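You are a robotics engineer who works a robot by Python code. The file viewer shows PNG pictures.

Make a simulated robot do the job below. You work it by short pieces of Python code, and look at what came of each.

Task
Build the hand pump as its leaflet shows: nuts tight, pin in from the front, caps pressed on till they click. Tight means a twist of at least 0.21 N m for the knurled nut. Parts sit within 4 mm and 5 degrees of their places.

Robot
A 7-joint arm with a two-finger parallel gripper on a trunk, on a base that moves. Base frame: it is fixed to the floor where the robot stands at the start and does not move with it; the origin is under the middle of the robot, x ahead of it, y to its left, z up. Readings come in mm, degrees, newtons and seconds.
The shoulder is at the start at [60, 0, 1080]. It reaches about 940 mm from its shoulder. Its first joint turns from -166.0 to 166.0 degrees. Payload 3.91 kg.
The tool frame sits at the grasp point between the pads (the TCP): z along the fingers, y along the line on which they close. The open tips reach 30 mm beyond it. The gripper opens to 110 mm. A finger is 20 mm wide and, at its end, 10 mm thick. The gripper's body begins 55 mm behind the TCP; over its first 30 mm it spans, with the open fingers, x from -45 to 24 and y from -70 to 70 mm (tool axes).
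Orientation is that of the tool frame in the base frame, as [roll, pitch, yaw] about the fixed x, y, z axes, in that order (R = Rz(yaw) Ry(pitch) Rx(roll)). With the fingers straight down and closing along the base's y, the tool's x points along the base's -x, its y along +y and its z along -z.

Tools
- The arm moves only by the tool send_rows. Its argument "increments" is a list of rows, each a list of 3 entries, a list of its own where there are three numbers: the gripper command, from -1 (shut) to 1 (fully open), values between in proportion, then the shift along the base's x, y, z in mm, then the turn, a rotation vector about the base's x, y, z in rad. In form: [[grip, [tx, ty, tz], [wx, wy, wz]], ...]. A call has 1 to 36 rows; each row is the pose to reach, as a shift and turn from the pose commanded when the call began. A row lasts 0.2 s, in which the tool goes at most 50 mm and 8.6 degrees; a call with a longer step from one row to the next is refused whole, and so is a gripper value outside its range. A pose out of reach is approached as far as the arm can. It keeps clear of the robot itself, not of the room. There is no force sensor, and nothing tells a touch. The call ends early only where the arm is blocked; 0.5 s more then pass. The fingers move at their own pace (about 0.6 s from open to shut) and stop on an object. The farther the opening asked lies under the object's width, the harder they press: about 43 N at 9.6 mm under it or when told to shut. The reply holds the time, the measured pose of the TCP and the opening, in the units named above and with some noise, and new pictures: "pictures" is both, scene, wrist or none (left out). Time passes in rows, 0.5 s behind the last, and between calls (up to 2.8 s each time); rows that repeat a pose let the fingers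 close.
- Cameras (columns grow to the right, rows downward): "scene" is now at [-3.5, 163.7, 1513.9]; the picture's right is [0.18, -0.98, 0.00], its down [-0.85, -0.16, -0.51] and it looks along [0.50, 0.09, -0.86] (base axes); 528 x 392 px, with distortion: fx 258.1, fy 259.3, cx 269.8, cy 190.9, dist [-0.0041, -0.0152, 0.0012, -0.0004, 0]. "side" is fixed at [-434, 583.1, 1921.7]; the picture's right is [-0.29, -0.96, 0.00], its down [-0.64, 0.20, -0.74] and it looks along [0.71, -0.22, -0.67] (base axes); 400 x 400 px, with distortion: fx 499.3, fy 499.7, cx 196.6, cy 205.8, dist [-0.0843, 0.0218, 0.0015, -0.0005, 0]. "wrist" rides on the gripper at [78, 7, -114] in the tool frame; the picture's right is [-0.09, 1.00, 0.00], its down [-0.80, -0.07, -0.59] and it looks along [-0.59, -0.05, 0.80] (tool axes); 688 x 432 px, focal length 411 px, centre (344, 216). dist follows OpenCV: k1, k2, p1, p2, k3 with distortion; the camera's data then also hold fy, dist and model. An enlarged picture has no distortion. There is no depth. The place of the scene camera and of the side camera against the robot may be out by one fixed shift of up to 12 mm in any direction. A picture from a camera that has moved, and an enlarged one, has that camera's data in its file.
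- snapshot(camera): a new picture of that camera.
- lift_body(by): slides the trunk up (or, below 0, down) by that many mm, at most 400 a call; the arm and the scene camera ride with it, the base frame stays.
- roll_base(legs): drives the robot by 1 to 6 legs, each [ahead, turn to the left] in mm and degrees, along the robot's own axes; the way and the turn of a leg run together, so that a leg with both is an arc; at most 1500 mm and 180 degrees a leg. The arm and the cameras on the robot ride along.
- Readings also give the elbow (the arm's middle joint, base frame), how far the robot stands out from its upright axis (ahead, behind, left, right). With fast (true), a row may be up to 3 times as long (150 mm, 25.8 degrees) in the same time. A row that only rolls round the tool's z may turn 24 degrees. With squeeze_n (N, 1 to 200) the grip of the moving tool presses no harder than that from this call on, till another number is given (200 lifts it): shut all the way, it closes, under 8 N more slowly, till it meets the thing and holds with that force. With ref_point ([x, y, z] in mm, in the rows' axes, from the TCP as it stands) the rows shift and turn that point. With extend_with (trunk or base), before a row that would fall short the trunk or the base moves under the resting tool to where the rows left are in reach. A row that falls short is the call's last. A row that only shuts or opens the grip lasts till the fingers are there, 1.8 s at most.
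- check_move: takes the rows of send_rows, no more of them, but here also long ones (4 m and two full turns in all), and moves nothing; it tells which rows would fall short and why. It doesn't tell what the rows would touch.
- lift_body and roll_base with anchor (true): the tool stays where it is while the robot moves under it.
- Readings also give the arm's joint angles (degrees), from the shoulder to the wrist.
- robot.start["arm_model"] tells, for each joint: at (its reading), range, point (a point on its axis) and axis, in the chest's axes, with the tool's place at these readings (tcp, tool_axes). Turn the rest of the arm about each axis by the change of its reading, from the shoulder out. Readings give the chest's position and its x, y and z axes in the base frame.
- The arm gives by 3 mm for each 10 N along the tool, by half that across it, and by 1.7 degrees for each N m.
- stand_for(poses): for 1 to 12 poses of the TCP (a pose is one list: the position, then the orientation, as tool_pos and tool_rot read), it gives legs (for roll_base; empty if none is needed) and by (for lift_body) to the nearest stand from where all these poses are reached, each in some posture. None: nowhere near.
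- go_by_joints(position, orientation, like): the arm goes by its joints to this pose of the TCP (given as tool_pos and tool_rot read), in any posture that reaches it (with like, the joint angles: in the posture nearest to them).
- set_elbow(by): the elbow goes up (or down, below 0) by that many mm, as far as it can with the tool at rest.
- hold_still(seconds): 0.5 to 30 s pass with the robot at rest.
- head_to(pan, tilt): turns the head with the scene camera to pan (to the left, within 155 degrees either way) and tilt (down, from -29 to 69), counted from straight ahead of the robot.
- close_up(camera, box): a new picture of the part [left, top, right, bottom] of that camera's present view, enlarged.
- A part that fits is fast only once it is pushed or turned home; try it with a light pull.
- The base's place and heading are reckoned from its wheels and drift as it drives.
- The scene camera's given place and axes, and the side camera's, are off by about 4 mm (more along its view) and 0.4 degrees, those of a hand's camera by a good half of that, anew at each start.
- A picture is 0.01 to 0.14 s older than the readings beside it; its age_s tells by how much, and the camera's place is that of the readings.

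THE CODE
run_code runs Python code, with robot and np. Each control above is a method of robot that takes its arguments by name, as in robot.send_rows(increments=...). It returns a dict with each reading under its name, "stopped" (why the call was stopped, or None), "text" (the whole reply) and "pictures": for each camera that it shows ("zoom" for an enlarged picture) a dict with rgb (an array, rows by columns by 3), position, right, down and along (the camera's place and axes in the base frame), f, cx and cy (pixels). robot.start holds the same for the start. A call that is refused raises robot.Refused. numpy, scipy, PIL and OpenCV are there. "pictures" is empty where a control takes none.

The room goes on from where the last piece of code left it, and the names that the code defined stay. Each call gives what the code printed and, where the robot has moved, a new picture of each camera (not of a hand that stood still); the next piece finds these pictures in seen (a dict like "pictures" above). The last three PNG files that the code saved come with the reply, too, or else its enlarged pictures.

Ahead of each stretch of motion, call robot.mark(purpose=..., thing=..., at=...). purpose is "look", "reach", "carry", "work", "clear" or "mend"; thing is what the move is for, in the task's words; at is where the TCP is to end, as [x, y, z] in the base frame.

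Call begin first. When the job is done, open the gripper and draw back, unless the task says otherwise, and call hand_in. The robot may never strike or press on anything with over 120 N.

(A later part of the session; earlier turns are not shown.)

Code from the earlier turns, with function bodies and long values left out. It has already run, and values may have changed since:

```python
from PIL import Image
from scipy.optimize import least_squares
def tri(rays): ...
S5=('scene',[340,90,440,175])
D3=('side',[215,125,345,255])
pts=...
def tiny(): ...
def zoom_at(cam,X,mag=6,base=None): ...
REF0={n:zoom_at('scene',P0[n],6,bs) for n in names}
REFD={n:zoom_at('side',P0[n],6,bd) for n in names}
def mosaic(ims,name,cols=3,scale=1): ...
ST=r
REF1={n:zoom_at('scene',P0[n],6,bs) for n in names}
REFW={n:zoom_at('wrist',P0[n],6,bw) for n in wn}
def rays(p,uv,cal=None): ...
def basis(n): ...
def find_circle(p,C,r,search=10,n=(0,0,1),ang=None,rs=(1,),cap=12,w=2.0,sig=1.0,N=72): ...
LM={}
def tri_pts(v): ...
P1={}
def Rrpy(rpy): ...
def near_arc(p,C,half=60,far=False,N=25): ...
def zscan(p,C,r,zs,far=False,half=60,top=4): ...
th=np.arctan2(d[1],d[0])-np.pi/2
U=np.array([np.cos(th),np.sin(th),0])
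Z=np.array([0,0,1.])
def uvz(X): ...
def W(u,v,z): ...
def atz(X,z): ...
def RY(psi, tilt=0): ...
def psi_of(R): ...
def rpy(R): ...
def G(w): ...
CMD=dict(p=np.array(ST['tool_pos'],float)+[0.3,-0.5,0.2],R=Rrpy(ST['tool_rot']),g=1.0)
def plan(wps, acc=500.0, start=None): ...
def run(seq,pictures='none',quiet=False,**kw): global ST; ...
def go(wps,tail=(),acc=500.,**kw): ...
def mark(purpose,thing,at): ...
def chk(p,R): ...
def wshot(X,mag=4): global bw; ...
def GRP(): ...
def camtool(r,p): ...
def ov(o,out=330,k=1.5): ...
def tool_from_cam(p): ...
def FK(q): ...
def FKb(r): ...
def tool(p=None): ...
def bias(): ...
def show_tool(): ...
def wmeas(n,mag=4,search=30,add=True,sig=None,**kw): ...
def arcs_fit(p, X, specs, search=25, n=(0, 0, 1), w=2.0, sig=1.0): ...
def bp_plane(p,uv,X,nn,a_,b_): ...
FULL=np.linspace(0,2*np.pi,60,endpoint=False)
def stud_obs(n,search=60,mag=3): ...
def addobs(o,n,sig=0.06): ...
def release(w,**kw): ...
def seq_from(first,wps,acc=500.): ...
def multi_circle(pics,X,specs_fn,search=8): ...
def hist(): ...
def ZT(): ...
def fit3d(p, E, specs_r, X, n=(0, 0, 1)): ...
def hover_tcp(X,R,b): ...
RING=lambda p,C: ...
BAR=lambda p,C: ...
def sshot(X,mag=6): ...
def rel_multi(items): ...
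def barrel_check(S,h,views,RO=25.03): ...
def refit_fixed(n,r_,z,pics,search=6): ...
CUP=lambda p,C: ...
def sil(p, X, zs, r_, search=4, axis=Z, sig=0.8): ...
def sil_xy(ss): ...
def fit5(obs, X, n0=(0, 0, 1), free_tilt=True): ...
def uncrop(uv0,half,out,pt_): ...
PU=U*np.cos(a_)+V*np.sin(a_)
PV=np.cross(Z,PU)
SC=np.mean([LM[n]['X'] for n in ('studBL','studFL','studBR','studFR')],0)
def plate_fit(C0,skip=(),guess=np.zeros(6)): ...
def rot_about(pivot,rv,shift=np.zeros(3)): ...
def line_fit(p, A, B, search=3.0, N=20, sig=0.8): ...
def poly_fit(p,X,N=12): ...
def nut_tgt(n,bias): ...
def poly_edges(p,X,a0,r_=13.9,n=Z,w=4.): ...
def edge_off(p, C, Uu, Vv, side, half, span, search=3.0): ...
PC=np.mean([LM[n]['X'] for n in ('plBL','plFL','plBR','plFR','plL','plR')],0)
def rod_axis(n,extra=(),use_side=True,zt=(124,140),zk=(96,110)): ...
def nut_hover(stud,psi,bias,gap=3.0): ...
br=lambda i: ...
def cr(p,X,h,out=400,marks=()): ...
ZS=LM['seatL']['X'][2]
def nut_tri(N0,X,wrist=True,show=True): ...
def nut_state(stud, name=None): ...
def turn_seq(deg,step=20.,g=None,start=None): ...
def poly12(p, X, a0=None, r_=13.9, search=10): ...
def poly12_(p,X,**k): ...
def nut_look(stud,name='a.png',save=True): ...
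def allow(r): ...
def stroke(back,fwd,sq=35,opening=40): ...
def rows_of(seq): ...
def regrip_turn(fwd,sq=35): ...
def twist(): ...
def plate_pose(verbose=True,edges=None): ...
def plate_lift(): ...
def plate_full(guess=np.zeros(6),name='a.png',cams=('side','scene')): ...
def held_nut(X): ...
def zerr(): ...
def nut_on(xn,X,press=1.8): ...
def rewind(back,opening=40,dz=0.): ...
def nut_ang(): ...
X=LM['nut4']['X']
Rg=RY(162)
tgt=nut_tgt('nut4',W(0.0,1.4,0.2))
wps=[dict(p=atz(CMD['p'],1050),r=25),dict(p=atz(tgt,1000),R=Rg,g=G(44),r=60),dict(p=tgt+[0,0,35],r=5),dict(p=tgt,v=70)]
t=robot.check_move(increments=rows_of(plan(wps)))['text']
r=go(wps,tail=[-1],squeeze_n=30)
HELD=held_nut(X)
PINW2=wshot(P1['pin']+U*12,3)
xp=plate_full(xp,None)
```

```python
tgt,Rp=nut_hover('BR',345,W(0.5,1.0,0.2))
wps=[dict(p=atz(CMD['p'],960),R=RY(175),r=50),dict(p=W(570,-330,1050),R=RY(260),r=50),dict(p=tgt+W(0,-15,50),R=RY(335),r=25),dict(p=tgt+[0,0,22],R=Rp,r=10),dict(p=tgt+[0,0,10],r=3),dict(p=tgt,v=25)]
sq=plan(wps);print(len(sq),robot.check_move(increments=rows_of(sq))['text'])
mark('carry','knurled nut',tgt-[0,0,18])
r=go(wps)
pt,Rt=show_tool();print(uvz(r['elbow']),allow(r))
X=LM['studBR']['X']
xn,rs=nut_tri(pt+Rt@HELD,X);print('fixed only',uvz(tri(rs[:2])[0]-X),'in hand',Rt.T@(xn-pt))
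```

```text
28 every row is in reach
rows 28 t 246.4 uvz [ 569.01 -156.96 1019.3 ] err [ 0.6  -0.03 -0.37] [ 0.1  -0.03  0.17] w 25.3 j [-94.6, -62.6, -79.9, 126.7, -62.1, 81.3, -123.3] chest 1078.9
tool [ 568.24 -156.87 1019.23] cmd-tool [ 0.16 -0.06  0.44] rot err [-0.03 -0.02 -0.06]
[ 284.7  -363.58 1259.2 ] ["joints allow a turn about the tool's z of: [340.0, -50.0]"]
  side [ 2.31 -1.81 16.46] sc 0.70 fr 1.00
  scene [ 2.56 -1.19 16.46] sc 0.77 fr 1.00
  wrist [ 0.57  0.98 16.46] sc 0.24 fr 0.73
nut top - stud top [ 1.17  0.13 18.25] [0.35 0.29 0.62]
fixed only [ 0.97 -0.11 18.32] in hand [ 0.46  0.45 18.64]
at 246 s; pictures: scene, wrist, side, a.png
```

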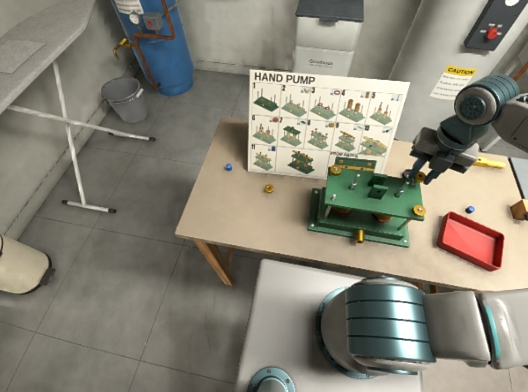

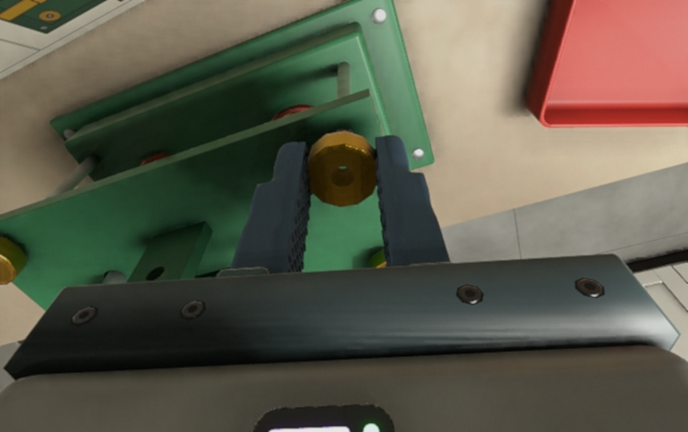

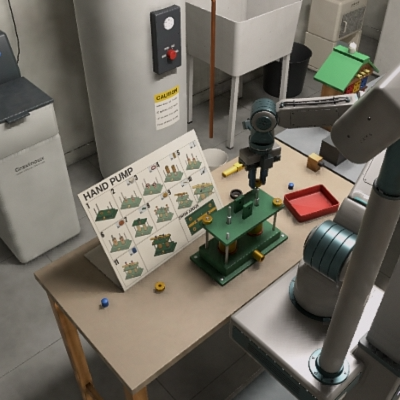

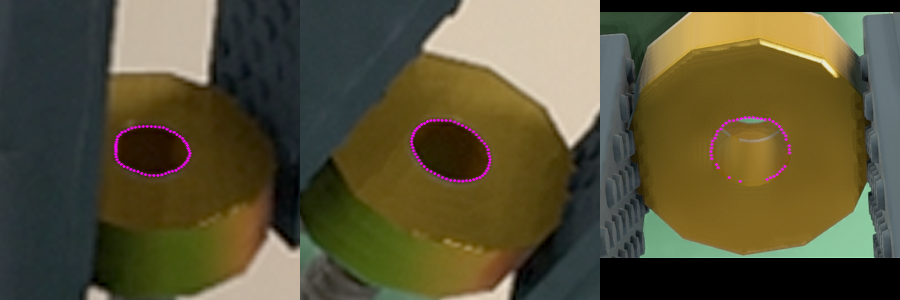

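```python
def nut_on(xn,X,press=1.8,k=0.9):
    d=X-xn;p0=CMD['p'].copy();p1=p0+[d[0]*k,d[1]*k,d[2]+13.7-5.5];p2=atz(p1,p0[2]+d[2]+0.3-press)
    mark('carry','knurled nut',p2)
    go([dict(p=atz(p1,p0[2]-max(0.5,-d[2]-13.7-1.5)),v=8,r=0.5),dict(p=p1,v=12)]);e=zerr();print('z lag %.2f'%e)
    x2,_=nut_tri(tool()[0]+tool()[1]@HELD,X,show=True)
    if e>2.2 or x2[2]-X[2]>11: print('CAUGHT');return False
    go([dict(p=p2,v=18)]);print('z lag %.2f'%zerr());return True
HELD=np.array([0.2,-0.1,19.1])
if nut_on(xn*0.5+tri(rs[:2])[0]*0.5,X):
    nut_look('BR',save=False)
    mark('work','knurled nut',CMD['p'])
    r=run(turn_seq(330,22),squeeze_n=35);print(uvz(r['elbow']),allow(r),'twist %.2f'%twist())
    dz,rel=nut_look('BR')
```

```text
rows 6 t 247.9 uvz [ 566.58 -157.74 1008.5 ] err [-0.86 -0.8  -1.09] [ 0.1  -0.03  0.17] w 25.3 j [-94.8, -63.1, -81.2, 127.4, -63.2, 80.4, -122.9] chest 1078.9
z lag -1.15
  side [ 1.41 -2.02  6.93] sc 0.69 fr 1.00
  scene [ 1.39 -1.49  6.93] sc 0.75 fr 1.00
  wrist [-0.42 -0.31  6.93] sc 0.31 fr 0.88
nut top - stud top [ 0.33 -0.67  8.34] [0.03 0.05 0.08]
rows 3 t 248.7 uvz [ 566.72 -157.91 1000.  ] err [-0.72 -0.97  0.11] [0.22 0.05 0.16] w 25.5 j [-95.0, -63.5, -82.3, 127.9, -64.1, 79.6, -122.5] chest 1079.0
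z lag 0.21
stud tip above nut top -0.09 nut in hand [ 0.2 -0.1 19.1] stud z in hand 16.76 facet vs pads 6.0 sc 0.65 0.41
rows 16 t 252.3 uvz [ 567.4  -156.14 1000.1 ] err [-0.04  0.81  0.21] [ 0.07  0.12 -0.23] w 24.9 j [-118.1, -15.5, -132.7, 128.2, -17.0, 42.4, 162.3] chest 1079.6
[ 303.15 -132.67 1439.8 ] ["joints allow a turn about the tool's z of: [10.0, -360.0]"] twist -0.24
stud tip above nut top 1.21 nut in hand [ 0.2 -0.1 19.1] stud z in hand 15.46 facet vs pads 6.2 sc 0.57 0.45
at 252 s; pictures: scene, wrist, side, a.png
```

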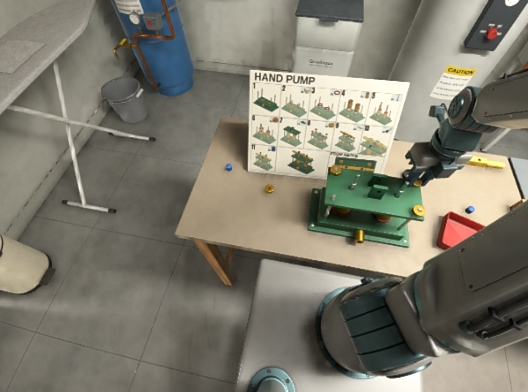

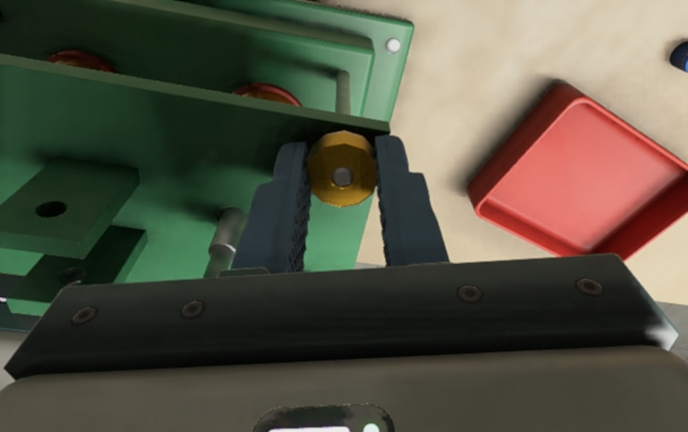

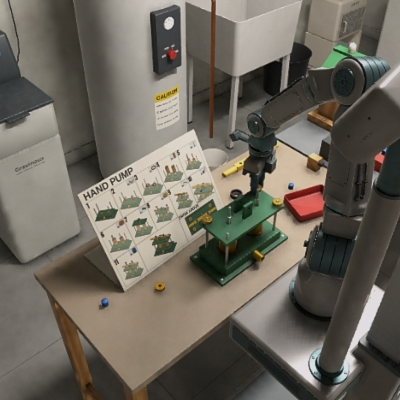

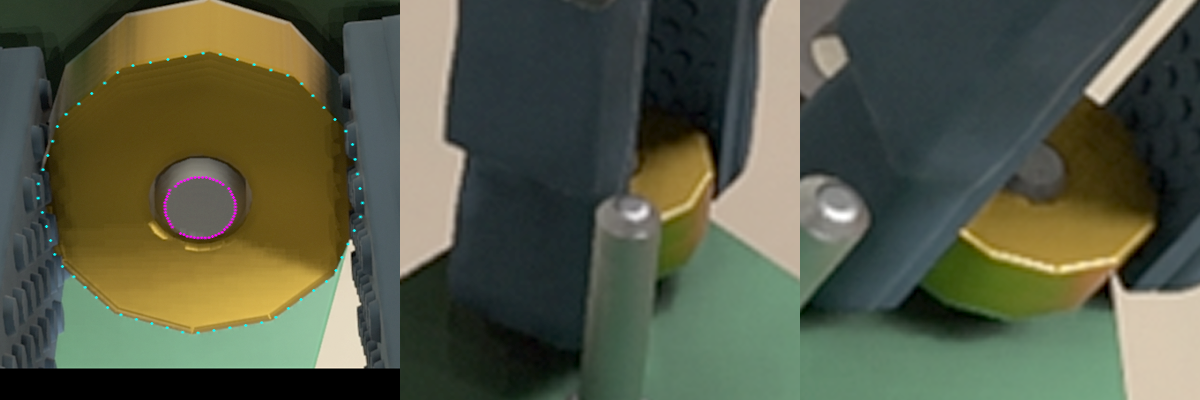

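```python
def tighten(limit,step=14,thr=0.75):
    tot=0
    while True:
        rel,ab,c=nut_ang();tw=twist();print('  +%d twist %.2f facet %.1f abs %.1f'%(tot,tw,rel,ab),c,'w',ST['gripper_width'])
        if tw>thr or tot+step>limit: return tw>thr,rel
        run(turn_seq(step,24),quiet=True);tot+=step
mark('work','knurled nut',CMD['p']-[0,0,2.0])
rewind(360+6,dz=-2.0);HELD=np.array([0.2,-0.1,18.0])
r=regrip_turn(366);dz,rel=nut_look('BR',save=False)
rewind(360+rel if rel<8 else 330+rel);HELD=np.array([0.2,-0.1,19.0]);top=psi_of(CMD['R']);print('psi',top)
r=regrip_turn(290,sq=42)
ok,rel=tighten(psi_of(CMD['R'])-10)
print(ok);nut_look('BR')
```

```text
rows 19 t 262.3 uvz [ 567.68 -157.47  996.3 ] err [ 0.24 -0.53 -1.59] [-0.07 -0.12  0.07] w 25.1 j [-118.6, -16.0, -133.2, 128.5, -17.7, 41.7, 162.8] chest 1080.4
stud tip above nut top 2.28 nut in hand [-0.67 -0.18 18.  ] stud z in hand 11.90 facet vs pads 9.0 sc 0.42 0.42
psi 353.9565675692801
rows 16 t 271.0 uvz [ 567.26 -156.95  996.9 ] err [-0.18 -0.01 -0.99] [ 0.27 -0.13 -0.39] w 26.6 j [-112.4, -18.1, -125.9, 128.4, -21.3, 42.7, 117.6] chest 1079.8
  +0 twist -0.44 facet -1.0 abs 2.5 [-0.32 -0.15 19.  ] w 26.6
  +14 twist -0.40 facet -0.5 abs 19.0 [-0.32 -0.15 19.  ] w 26.6
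  +28 twist -0.20 facet -0.8 abs 5.0 [-0.32 -0.15 19.  ] w 26.6
  +42 twist -0.25 facet -0.8 abs 21.0 [-0.32 -0.15 19.  ] w 26.6
False
stud tip above nut top 3.47 nut in hand [-0.32 -0.15 19.  ] stud z in hand 12.24 facet vs pads -0.8 sc 0.46 0.48
at 273 s; pictures: scene, wrist, side, a.png
```

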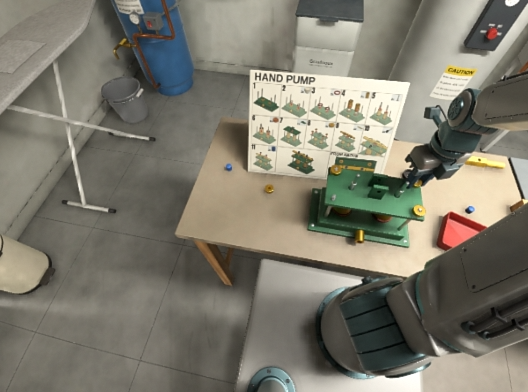

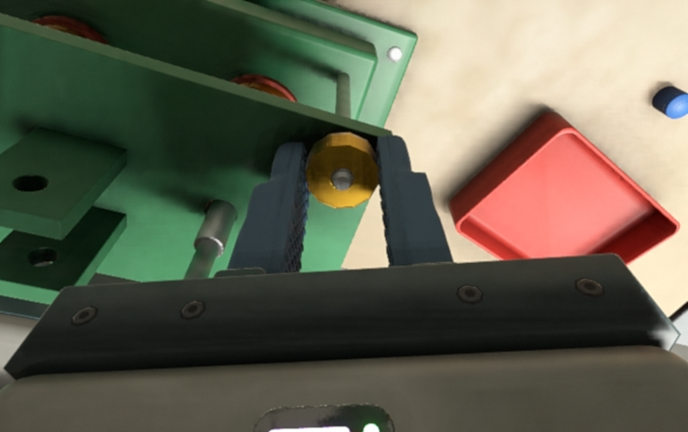

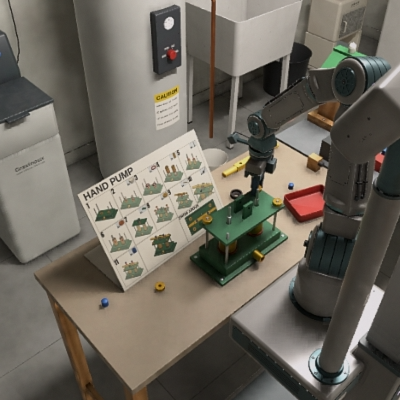

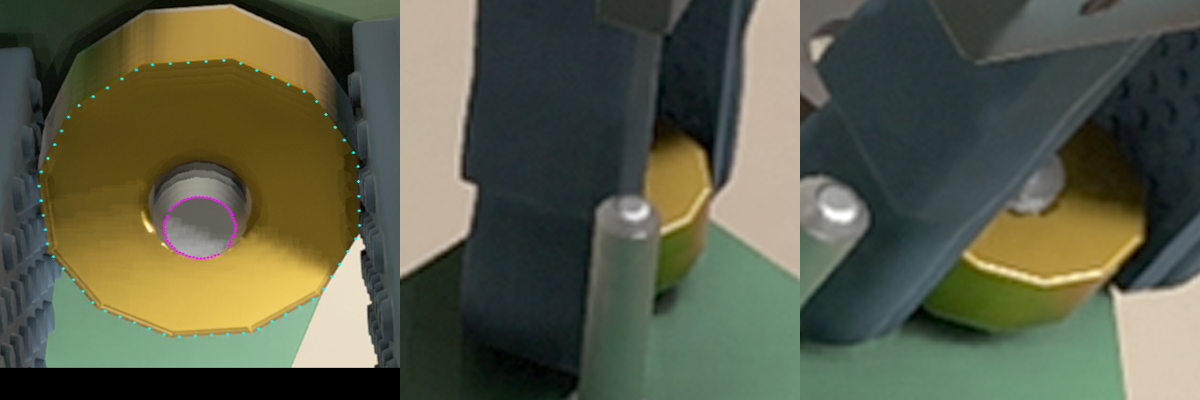

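```python
mark('work','knurled nut',CMD['p'])
rewind(179)
r=regrip_turn(40,sq=42)
ok,rel=tighten(psi_of(CMD['R'])-15)
print(ok);nut_look('BR');xp=plate_full(xp,None)
```

```text
rows 3 t 276.9 uvz [ 568.16 -157.13  997.4 ] err [ 0.72 -0.19 -0.49] [ 0.28 -0.1   0.11] w 25.4 j [-95.7, -36.4, -99.5, 128.4, -45.5, 54.6, 43.4] chest 1079.9
  +0 twist 0.13 facet -11.1 abs 0.0 [ 0.2 -0.1 19. ] w 25.4
  +14 twist 0.77 facet -5.7 abs 22.0 [ 0.37 -0.08 19.  ] w 24.8
True
stud tip above nut top 3.55 nut in hand [ 0.37 -0.08 19.  ] stud z in hand 13.30 facet vs pads -5.2 sc 0.40 0.45
plate shift [-0.33  0.42  0.34] rot [-0.02 -0.01 -0.41] n 25 med px 0.28 rise at studs {'BL': 0.3, 'FL': 0.3, 'BR': 0.4, 'FR': 0.4}
at 278 s; pictures: scene, wrist, side, a.png
```

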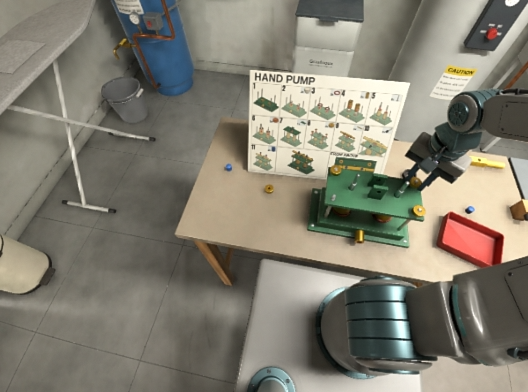

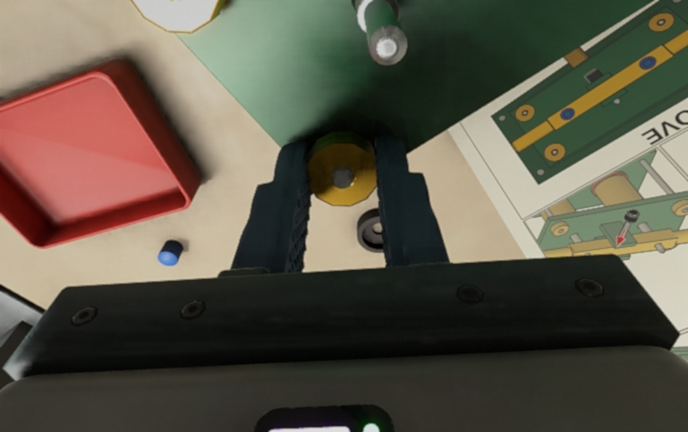

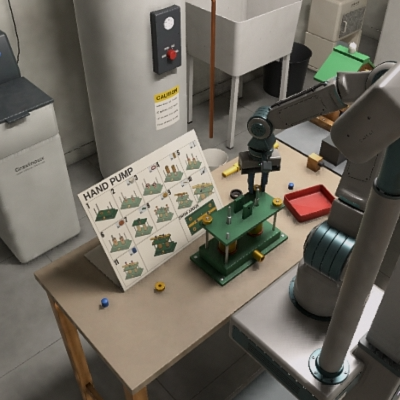

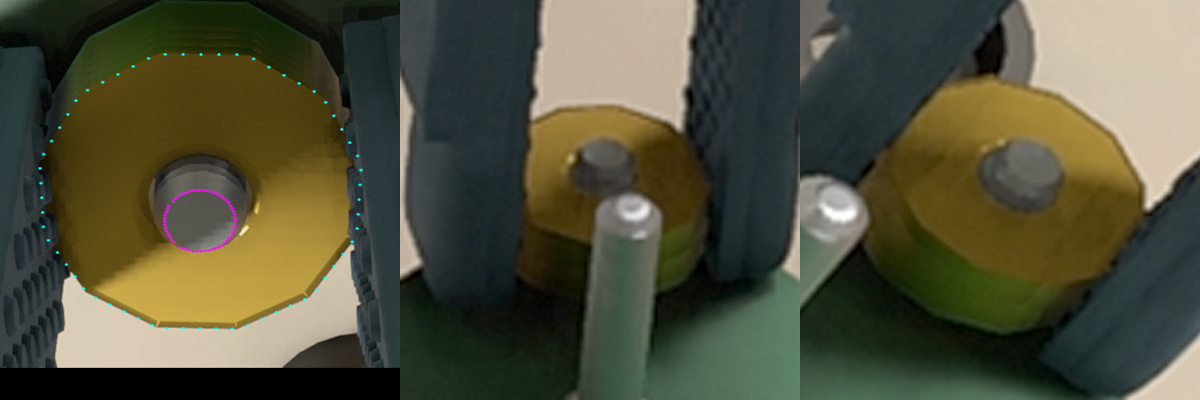

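```python
mark('work','knurled nut',CMD['p'])
run(turn_seq(10,24),quiet=True);print(nut_ang(),twist())
X=LM['nut1']['X'];Rg=RY(170);tgt=nut_tgt('nut1',W(0.2,0.8,0.2))
wps=[dict(p=atz(CMD['p'],1085),r=25),dict(p=W(485,70,1090),R=RY(140),r=80),dict(p=atz(tgt,1030),R=Rg,g=G(44),r=40),dict(p=atz(tgt,990))]
t=robot.check_move(increments=rows_of(plan(wps)))['text'];print(t)
mark('clear','knurled nut',atz(CMD['p'],1080))
run(release(42),quiet=True)
mark('reach','knurled nut',tgt)
r=go(wps);print(uvz(r['elbow']))
if r['joint angles'][1]>0:
    r=go([dict(p=tgt+[0,0,25],r=5),dict(p=tgt,v=70)],tail=[-1],squeeze_n=30)
    pt,Rt=show_tool();print(uvz(r['elbow']))
    HELD=held_nut(X)
```

```text
(np.float64(-5.389051124761153), np.float64(12.5), array([ 0.37, -0.08, 19.  ])) 0.8705246487496234
every row is in reach
rows 14 t 283.4 uvz [569.31 213.98 989.2 ] err [-0.24  1.37 -0.8 ] [-0.13 -0.18 -0.14] w 43.5 j [-74.6, 26.3, -47.7, 118.1, 26.5, 46.5, 21.3] chest 1079.8
[ 298.59  142.65 1409.8 ]
rows 8 t 286.1 uvz [568.14 214.06 852.9 ] err [-1.41  1.45 -0.05] [-0.23 -0.16 -0.14] w 25.4 j [-61.5, 40.9, -31.5, 120.9, 43.0, 29.7, 7.8] chest 1080.7
tool [568.24 211.64 852.29] cmd-tool [1.32 0.97 0.67] rot err [-0.19 -0.18 -0.22]
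[ 366.68  196.38 1346.  ]
hole [-0.33 -0.25 19.63] outline [-0.24 -0.24 19.63] vs map [-0.77 -0.54  0.  ] facet -10.8
at 286 s; pictures: scene, wrist, side, a.png
```

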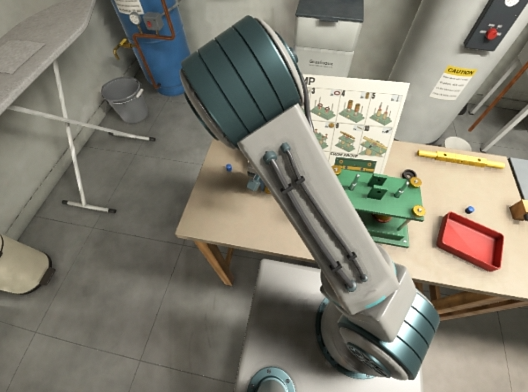

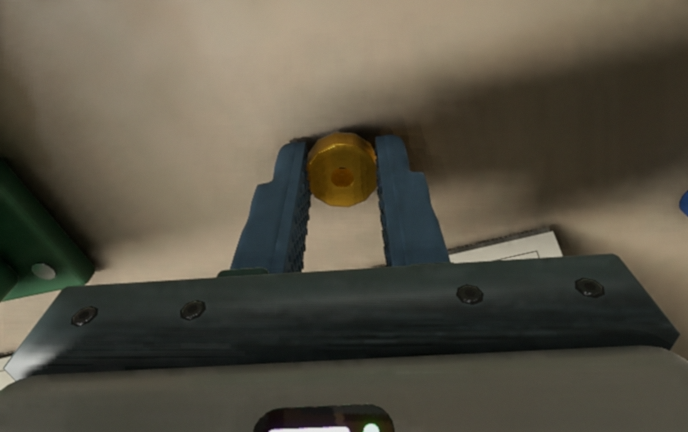

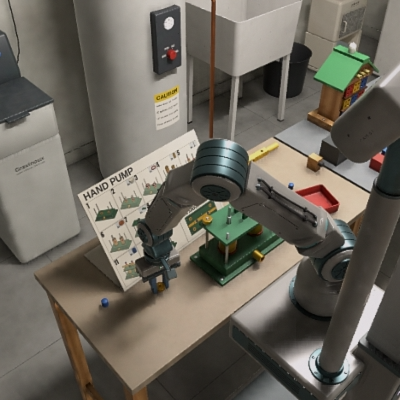

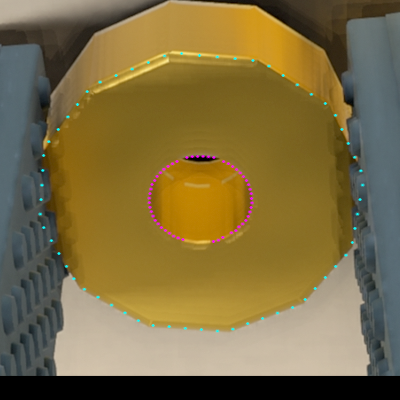

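```python
HELD=np.array([-0.2,-0.15,19.5])
for psi0 in (380,365,350,335):
    tgt,Rp=nut_hover('FL',psi0,W(0.7,1.0,0.2))
    wps=[dict(p=atz(CMD['p'],960),R=RY(190),r=50),dict(p=W(520,130,1050),R=RY(280),r=40),dict(p=tgt+W(0,12,50),R=RY(psi0-12),r=25),dict(p=tgt+[0,0,22],R=Rp,r=10),dict(p=tgt+[0,0,10],r=3),dict(p=tgt,v=25)]
    sq=plan(wps);t=robot.check_move(increments=rows_of(sq))['text'];print(psi0,len(sq),t)
    if t.startswith('every'): break
mark('carry','knurled nut',tgt-[0,0,18])
r=go(wps)
pt,Rt=show_tool();print(uvz(r['elbow']),allow(r))
X=LM['studFL']['X']
xn,rs=nut_tri(pt+Rt@HELD,X);print('fixed only',uvz(tri(rs[:2])[0]-X),'in hand',Rt.T@(xn-pt))
```

```text
380 31 every row is in reach
rows 31 t 292.7 uvz [ 487.71   39.59 1019.3 ] err [-0.66 -0.09  0.56] [-0.26  0.12 -0.23] w 25.4 j [-84.4, -7.9, -65.5, 141.7, -11.0, 42.2, -172.5] chest 1080.2
tool [ 487.99   39.11 1018.83] cmd-tool [ 0.39  0.57 -0.08] rot err [-0.19  0.06 -0.1 ]
[ 253.12  -72.26 1460.  ] ["joints allow a turn about the tool's z of: [350.0, -60.0]"]
  side [-0.47 -0.83 16.98] sc 0.27 fr 0.48
  scene [ 0.21 -0.4  16.98] sc 0.69 fr 1.00
  wrist [ 0.36  0.29 16.98] sc 0.43 fr 0.80
nut top - stud top [-0.04 -0.33 16.9 ] [0.67 0.26 0.65]
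fixed only [-0.77 -0.22 17.94] in hand [-0.74  0.38 19.58]
at 293 s; pictures: scene, wrist, side, a.png
```

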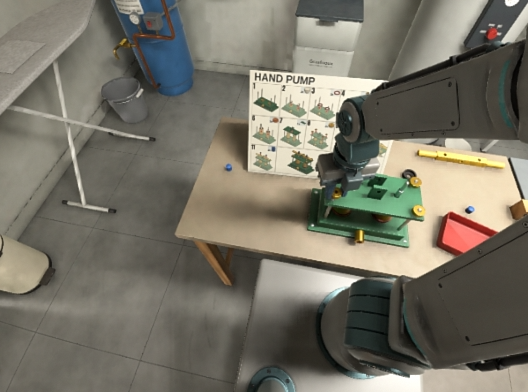

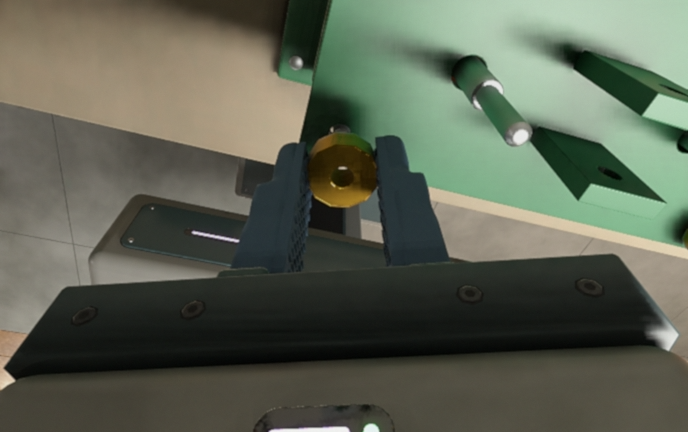

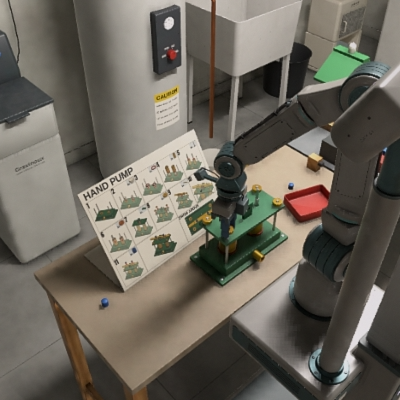

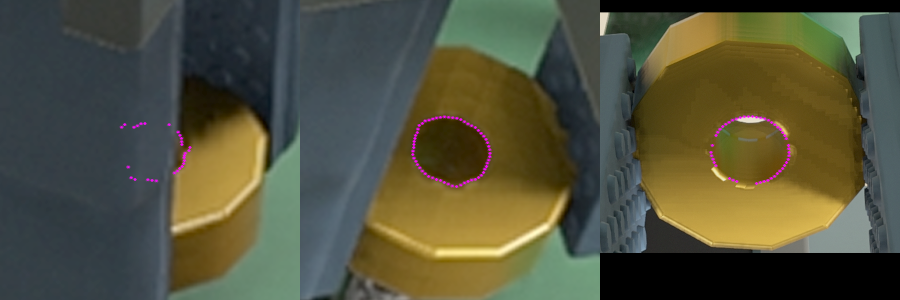

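```python
xn=X+W(0.3,-0.15,16.95)
if nut_on(xn,X,k=0.7):
    nut_look('FL',save=False)
    mark('work','knurled nut',CMD['p'])
    sq=turn_seq(340,22);print(robot.check_move(increments=rows_of(sq))['text'])
    r=run(sq,squeeze_n=35);print(uvz(r['elbow']),allow(r),'twist %.2f'%twist())
    dz,rel=nut_look('FL')
```

```text
rows 5 t 294.2 uvz [ 487.73   39.14 1008.7 ] err [-0.43 -0.64 -1.29] [-0.26  0.12 -0.23] w 25.2 j [-91.4, -6.7, -72.9, 142.4, -10.3, 40.2, -173.3] chest 1079.0
z lag -1.23
  side [-0.12 -3.31  6.98] sc 0.29 fr 0.58
  scene [ 0.9  -0.13  6.98] sc 0.70 fr 1.00
  wrist [ 0.23 -0.39  6.98] sc 0.45 fr 0.85
nut top - stud top [-0.09 -0.85  7.96] [1.79 0.97 0.95]
rows 3 t 295.1 uvz [ 487.49   38.6  1002.2 ] err [-0.68 -1.19  1.91] [-0.16  0.15 -0.13] w 25.4 j [-102.7, -7.1, -84.0, 142.9, -11.6, 38.6, -171.9] chest 1080.5
z lag 1.57
stud tip above nut top -0.12 nut in hand [-0.02 -0.13 19.5 ] stud z in hand 16.81 facet vs pads -9.4 sc 0.69 0.43
every row is in reach
rows 17 t 298.8 uvz [486.71  37.85 999.9 ] err [-1.45 -1.94 -0.39] [0.   0.   0.07] w 24.9 j [-64.6, -1.0, -48.9, 143.1, -1.2, 37.6, 156.6] chest 1080.7
[ 253.69  -29.48 1460.9 ] ["joints allow a turn about the tool's z of: [10.0, -360.0]"] twist 0.11
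stud tip above nut top 1.04 nut in hand [-0.04  0.02 19.5 ] stud z in hand 15.63 facet vs pads -7.2 sc 0.80 0.37
at 299 s; pictures: scene, wrist, side, a.png
```

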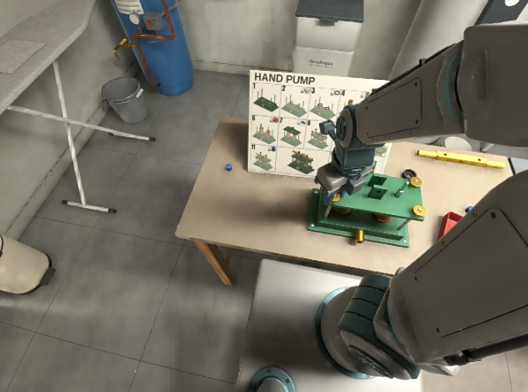

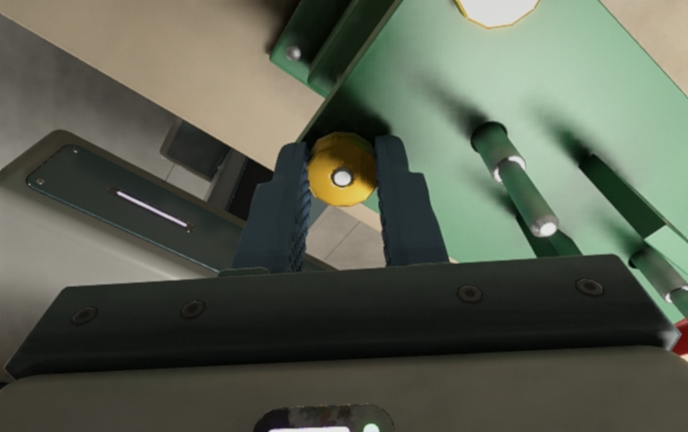

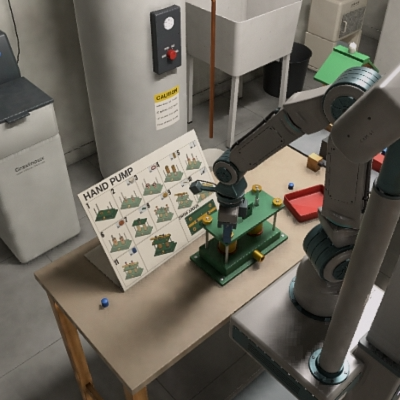

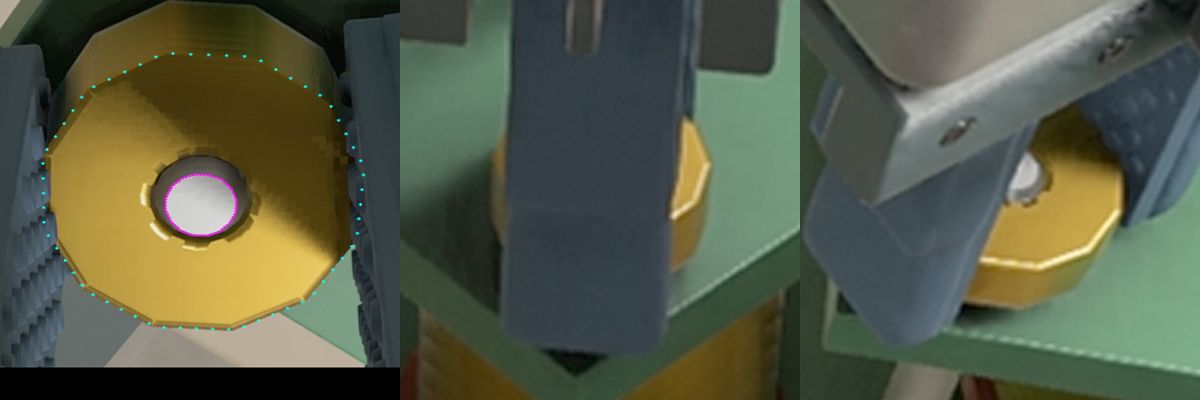

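```python
mark('work','knurled nut',CMD['p']-[0,0,2.2])
sq=turn_seq(-382,23.5);sq2=turn_seq(382,23.5,start=dict(g=-1,p=sq[-1][1],R=sq[-1][2]))
t=robot.check_move(increments=rows_of(sq+sq2)[:36])['text'];print(t)
BK=382 if t.startswith('every') else 352
r=rewind(BK,dz=-2.2);HELD=np.array([0.1,-0.1,18.3]);print(uvz(r['elbow']),r['joint angles'])
r=regrip_turn(BK);dz,rel=nut_look('FL',save=False)
r=rewind(BK);HELD=np.array([0.1,-0.1,19.3]);print(uvz(r['elbow']),r['joint angles'])
r=regrip_turn(305,sq=42)
ok,rel=tighten(psi_of(CMD['R'])-36,thr=0.95)
print(ok);nut_look('FL')
```

```text
every row is in reach
[ 353.07 -235.31 1378.6 ] [-114.2, -39.7, -80.5, 143.3, -49.1, 56.5, -173.1]
rows 20 t 311.1 uvz [487.78  40.   996.4 ] err [-0.38  0.21 -1.69] [ 0.13 -0.15 -0.23] w 26.7 j [-75.7, -0.5, -60.2, 143.5, -0.6, 36.6, 156.4] chest 1079.9
stud tip above nut top 2.23 nut in hand [-1.3  -0.22 18.3 ] stud z in hand 11.26 facet vs pads 0.8 sc 0.71 0.44
[ 351.82 -233.21 1375.4 ] [-114.1, -39.5, -80.5, 143.3, -48.8, 56.4, -172.9]
rows 16 t 320.9 uvz [487.37  38.1  995.4 ] err [-0.79 -1.69 -2.69] [-0.13  0.04 -0.13] w 24.8 j [-78.0, -0.6, -62.4, 143.4, -1.2, 36.9, 79.7] chest 1078.2
  +0 twist -0.12 facet 9.1 abs 6.0 [-0.21 -0.58 19.3 ] w 24.8
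  +14 twist 0.08 facet 8.9 abs 22.0 [-0.39 -0.6  19.3 ] w 24.8
  +28 twist -0.17 facet 8.7 abs 7.5 [-0.39 -0.6  19.3 ] w 24.8
  +42 twist -0.12 facet 8.6 abs 23.5 [-0.08 -0.12 19.3 ] w 24.8
  +56 twist -0.14 facet 6.1 abs 7.0 [-0.08 -0.12 19.3 ] w 24.8
  +70 twist 0.04 facet 8.4 abs 25.5 [-0.6  -0.16 19.3 ] w 24.8
False
stud tip above nut top 3.53 nut in hand [-0.6  -0.16 19.3 ] stud z in hand 12.03 facet vs pads 6.9 sc 0.67 0.36
at 327 s; pictures: scene, wrist, side, a.png
```

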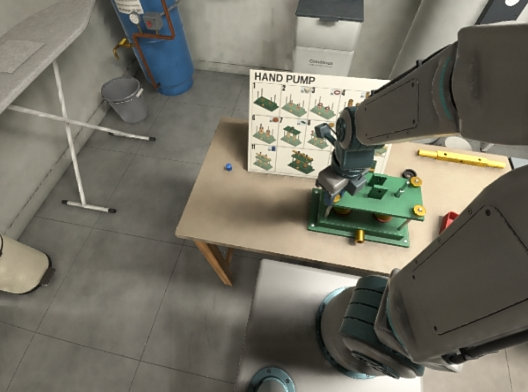

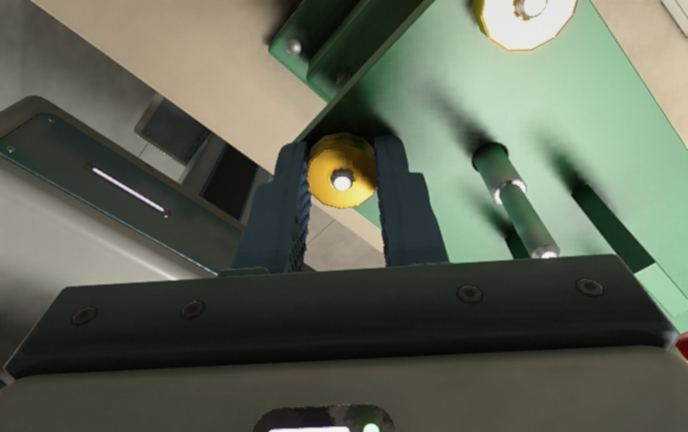

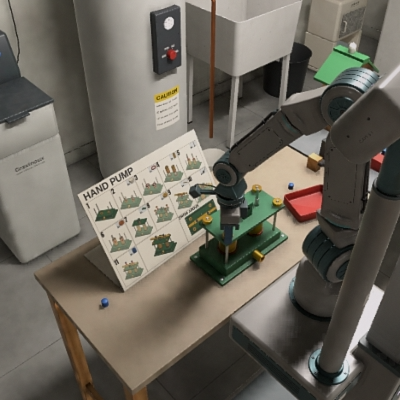

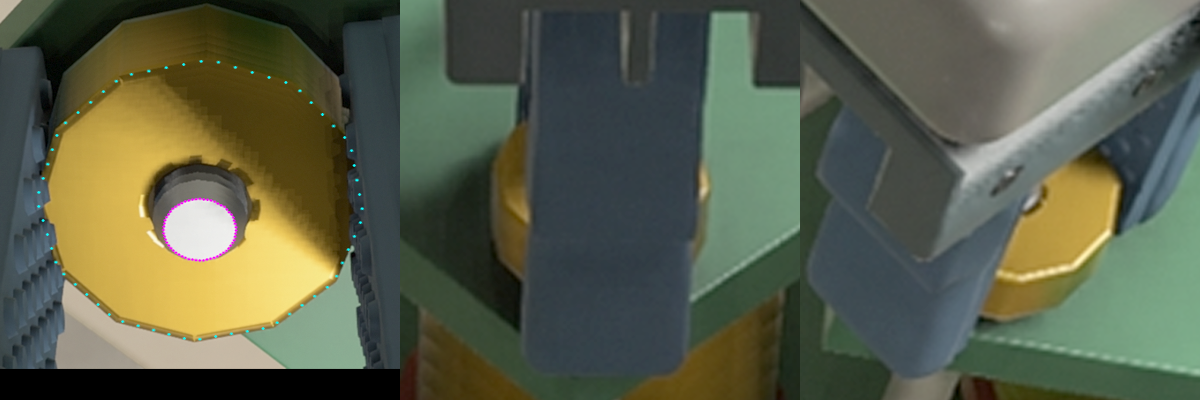

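```python
mark('work','knurled nut',CMD['p'])
rewind(188)
r=regrip_turn(22,sq=42)
ok,rel=tighten(psi_of(CMD['R'])-45,thr=0.95)
print(ok);nut_look('FL');xp=plate_full(xp,None)
```

```text
rows 2 t 332.1 uvz [488.06  38.89 997.9 ] err [-0.11 -0.89 -0.19] [-0.03 -0.14  0.27] w 25.0 j [-82.1, -1.1, -66.4, 143.5, -1.7, 36.9, -16.2] chest 1078.5
  +0 twist 0.26 facet 7.2 abs 10.5 [-0.6  -0.16 19.3 ] w 25.0
  +14 twist 0.27 facet 7.7 abs 27.0 [-0.61 -0.01 19.3 ] w 24.6
  +28 twist 0.42 facet 9.6 abs 15.0 [-0.43 -0.15 19.3 ] w 24.9
  +42 twist 1.26 facet 9.7 abs 2.0 [-0.61 -0.01 19.3 ] w 25.0
True
stud tip above nut top 3.49 nut in hand [-0.61 -0.01 19.3 ] stud z in hand 12.06 facet vs pads 9.2 sc 0.48 0.41
plate shift [-0.07  0.27 -0.  ] rot [-0.14 -0.07 -0.46] n 17 med px 0.20 rise at studs {'BL': -0.2, 'FL': -0.3, 'BR': 0.3, 'FR': 0.2}
at 335 s; pictures: scene, wrist, side, a.png
```

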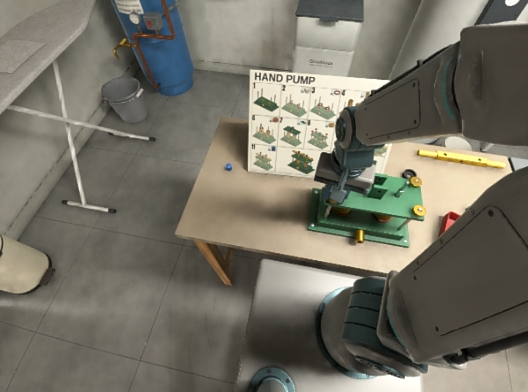

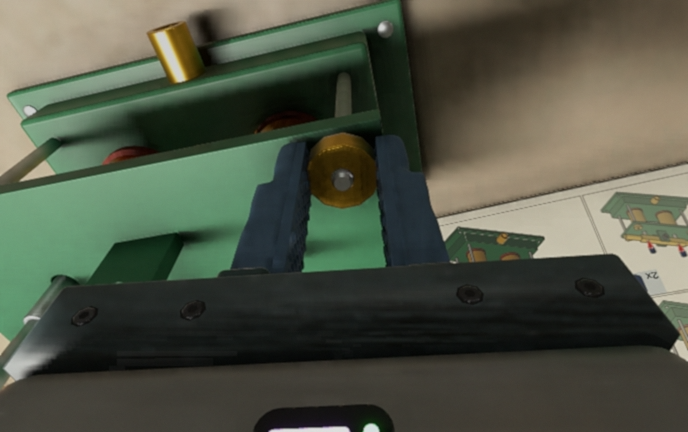

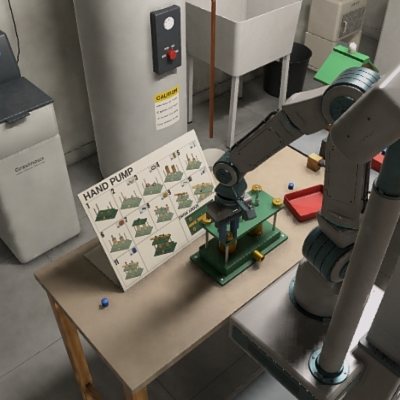

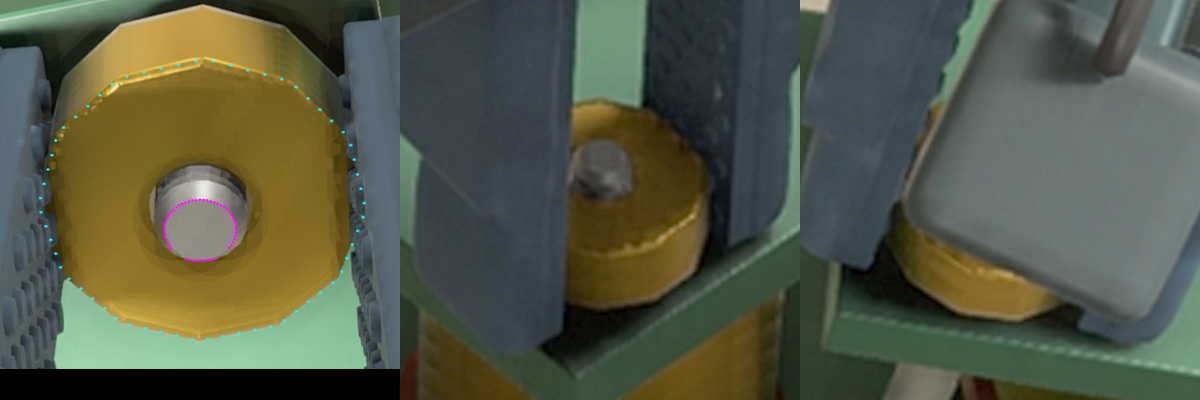

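```python
X=LM['studBL']['X'];tgt=atz(X,998.2)+W(0.5,1.1,0)
wps=[dict(p=atz(CMD['p'],1032),R=RY(200),r=14),dict(p=W(527,56,1034),R=RY(240),r=20),dict(p=atz(tgt,1032),R=RY(253),r=12),dict(p=tgt,v=50)]
print(robot.check_move(increments=rows_of(plan(wps)))['text'])
mark('clear','knurled nut',atz(CMD['p'],1032))
run(release(42),quiet=True)
mark('reach','knurled nut',tgt)
r=go(wps);HELD=np.array([0.1,-0.1,19.3]);nut_look('BL',save=False);print('twist at rest %.2f'%twist())
mark('work','knurled nut',tgt)
r=regrip_turn(12,sq=42)
ok,rel=tighten(psi_of(CMD['R'])-50,step=12,thr=1.0)
print(ok);nut_look('BL');xp=plate_full(xp,None)
```

```text
every row is in reach
rows 16 t 339.6 uvz [568.63  38.87 998.1 ] err [ 0.51 -0.85 -0.1 ] [ 0.26 -0.18 -0.04] w 42.1 j [-131.6, -21.9, -110.9, 130.7, -29.3, 44.8, -32.0] chest 1078.2
stud tip above nut top 3.69 nut in hand [-0.04 -0.57 19.3 ] stud z in hand 12.78 facet vs pads 0.5 sc 0.42 0.53
twist at rest -0.01
rows 2 t 341.0 uvz [569.08  38.89 997.7 ] err [ 0.96 -0.83 -0.5 ] [ 0.09 -0.05  0.07] w 26.8 j [-134.2, -19.8, -114.6, 130.7, -26.3, 43.6, -23.0] chest 1078.1
  +0 twist 0.06 facet -0.1 abs 1.0 [-0.25 -0.13 19.3 ] w 26.8
  +12 twist 0.45 facet 1.1 abs 20.5 [ 0.1 -0.1 19.3] w 26.8
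  +24 twist 0.08 facet 13.4 abs 20.5 [ 0.8  -0.04 19.3 ] w 26.1
  +36 twist 0.56 facet -7.6 abs 18.0 [-0.07 -0.12 19.3 ] w 24.9
  +48 twist 0.65 facet -6.6 abs 7.0 [ 0.09  0.05 19.3 ] w 24.9
  +60 twist 1.16 facet -6.2 abs 26.0 [ 0.27 -0.08 19.3 ] w 25.0
True
stud tip above nut top 3.84 nut in hand [ 0.27 -0.08 19.3 ] stud z in hand 13.15 facet vs pads -6.7 sc 0.45 0.45
plate shift [-0.13  0.42  0.07] rot [ 0.04 -0.04 -0.32] n 27 med px 0.27 rise at studs {'BL': 0.2, 'FL': 0.1, 'BR': 0.0, 'FR': -0.0}
at 344 s; pictures: scene, wrist, side, a.png
```

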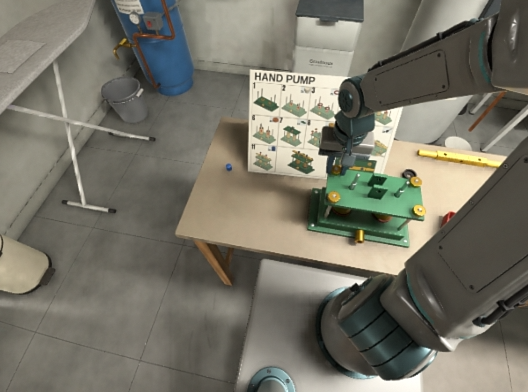

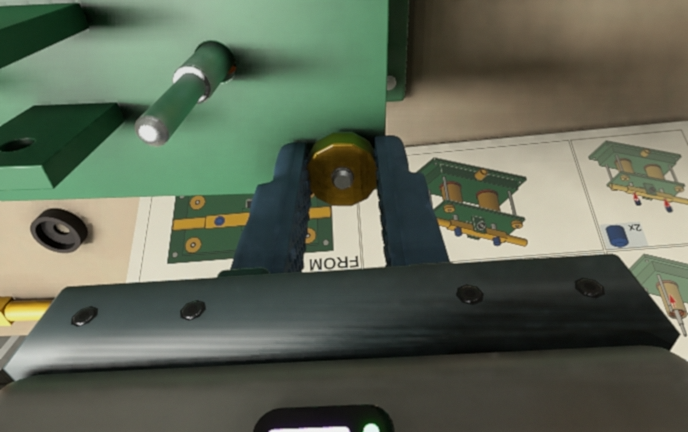

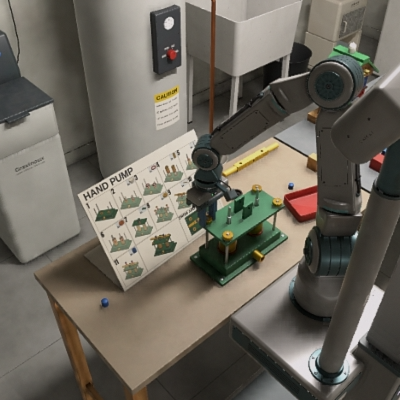

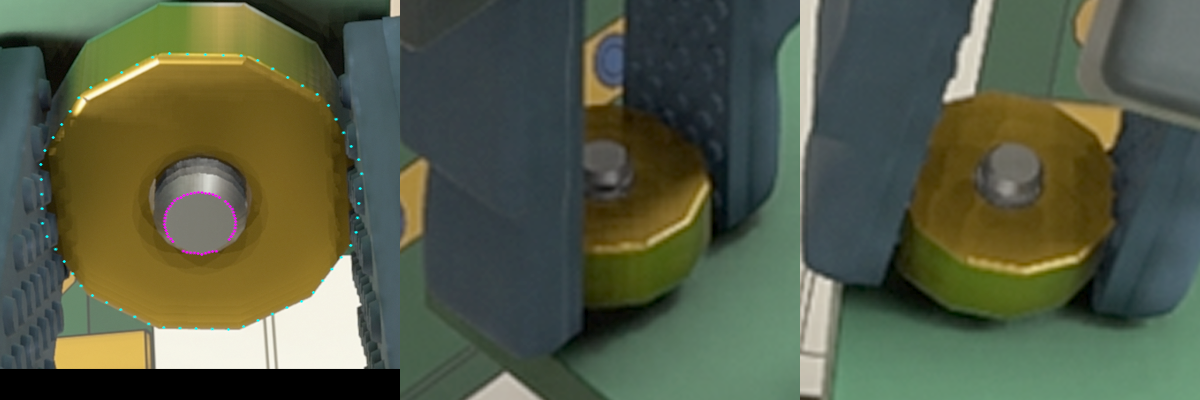

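```python
LC=(LM['levL']['X']+LM['levR']['X'])/2;d=LM['levL']['X']-LM['levR']['X'];LA=np.degrees(np.arctan2(d[1],d[0])-np.pi/2-th);LV=d/np.linalg.norm(d);LU=np.cross(LV,Z)
print(uvz(LC),LA,np.linalg.norm(d),'top above bench',LC[2]-ZT())
for D in (REF0,REF1,REFD,REFW):
    p=D['levM'];f_=edge_off(p,LC,LU,LV,'F',10,(20,45),8);b_=edge_off(p,LC,LU,LV,'B',10,(20,45),8)
    X=LC-LU*f_-[0,0,9.8];o=find_circle(p,X,4.7,search=8,n=-LU,rs=np.linspace(.9,1.1,7),w=1.5,sig=0.8)
    o_,d_=rays(p,o['E']);Q=o_+d_*(((X-o_)@LU)/(d_@LU))[:,None]-LC;Q=np.c_[Q@LV,Q[:,2]]
    s=least_squares(lambda x:np.linalg.norm(Q-x[:2],axis=1)-x[2],[0,-10,4.7],loss='cauchy',f_scale=0.15)
    E=line_fit(p,LC-LU*f_+LV*20-[0,0,19.6],LC-LU*f_+LV*45-[0,0,19.6],6);o_,d_=rays(p,E);zb=np.median((o_+d_*(((X-o_)@LU)/(d_@LU))[:,None])[:,2])-LC[2]
    print(p.get('grp'),'front %.2f back %.2f'%(f_,b_),'hole v,z,r',s.x,'bottom %.2f'%zb)
LR=np.mean([LM['pl'+n]['X'] for n in ('L','R')],0)
for D in (REF0,REF1,REFD):
    p=D['lug'];X=PC-20.2*PU+[0,0,34.2];o=find_circle(p,X,4.6,search=4,n=-PU,rs=np.linspace(.9,1.1,7),w=1.5,sig=0.8)
    o_,d_=rays(p,o['E']);Q=o_+d_*(((X-o_)@PU)/(d_@PU))[:,None]-PC;Q=np.c_[Q@PV,Q[:,2]]
    print('lug hole v,z,r',least_squares(lambda x:np.linalg.norm(Q-x[:2],axis=1)-x[2],[0,34,4.7],loss='cauchy',f_scale=0.15).x)
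tiny()
```

```text
[ 802.75 -396.43  838.63] -0.42157607674348635 110.16701538131598 top above bench 19.67707618893178
scene0 front 11.69 back 11.48 hole v,z,r [ 0.38 -9.37  4.44] bottom -19.44
scene1 front 11.39 back 11.61 hole v,z,r [ 0.14 -9.45  4.46] bottom -19.49
None front 11.68 back 11.35 hole v,z,r [ 0.11 -9.45  4.5 ] bottom -19.41
w0 front 11.55 back 11.47 hole v,z,r [ 0.08 -9.9   4.81] bottom -19.40
lug hole v,z,r [ 0.16 33.52  4.4 ]
lug hole v,z,r [ 0.22 33.29  4.43]
lug hole v,z,r [-0.02 33.64  4.4 ]
at 344 s; pictures: t.png
```

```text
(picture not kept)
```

```python
Rg=RY(270+LA);tgt=atz(LC-LV*29.5,ZT()+33.2)+W(0.2,1.2,0.2)
wps=[dict(p=atz(CMD['p'],1088),r=25),dict(p=W(590,-190,1085),R=RY(230),r=60),dict(p=tgt+W(-20,10,100),R=Rg,g=G(44),r=50),dict(p=tgt+[0,0,30],r=10),dict(p=tgt,v=70)]
t=robot.check_move(increments=rows_of(plan(wps)))['text'];print(t)
if t.startswith('every'):
    mark('clear','knurled nut',atz(CMD['p'],1080))
    run(release(42),quiet=True)
    mark('reach','lever',tgt)
    r=go(wps,tail=[-1],squeeze_n=42)
    pt,Rt=show_tool();print(uvz(r['elbow']))
    z=wshot(LM['levR']['X'],5);o=arcs_fit(z,LM['levR']['X'],[(4.82,0,FULL)],40,w=3);print('right hole in hand',Rt.T@(o['C']-pt),uvz(o['C']-LM['levR']['X']))
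    HOLE_R=Rt.T@(o['C']-pt)
    xp=plate_full(xp,None)
    AL=rod_axis('L');AR=rod_axis('R')
    zs=zoom_at('side',atz(SC,ZS+80),3.5);zsc=sshot(atz(SC,ZS+80),4)
    mosaic([ov(o,400,4),zs,zsc],'a.png',3)
```

```text
every row is in reach
rows 22 t 350.4 uvz [ 801.91 -425.29  851.7 ] err [-0.82 -0.56 -0.65] [ 0.2  -0.2  -0.11] w 22.4 j [-128.2, -78.2, -126.9, 46.6, -54.7, 73.3, -103.9] chest 1079.8
tool [ 802.29 -425.44  851.92] cmd-tool [0.43 0.72 0.44] rot err [ 0.1  -0.06 -0.04]
[ 475.73 -311.36 1132.  ]
right hole in hand [24.65  0.04 13.24] [-0.28  1.44  0.  ]
plate shift [-0.41  0.74  0.42] rot [ 0.09  0.   -0.29] n 28 med px 0.27 rise at studs {'BL': 0.6, 'FL': 0.6, 'BR': 0.3, 'FR': 0.3}
L thin [ -0.1   -0.16 132.  ] r [3.86 3.91] sc [0.46 0.45] e [0. 0.]
L thick [ -0.21  -0.23 103.  ] r [5.97 5.96] sc [0.41 0.4 ] e [0. 0.]
R thin [  0.41  -0.46 132.  ] r [3.95 4.  ] sc [0.46 0.55] e [-0. -0.]
R thick [  0.18  -0.3  103.  ] r [5.94 5.84] sc [0.48 0.44] e [0. 0.]
at 350 s; pictures: scene, wrist, side, a.png
```

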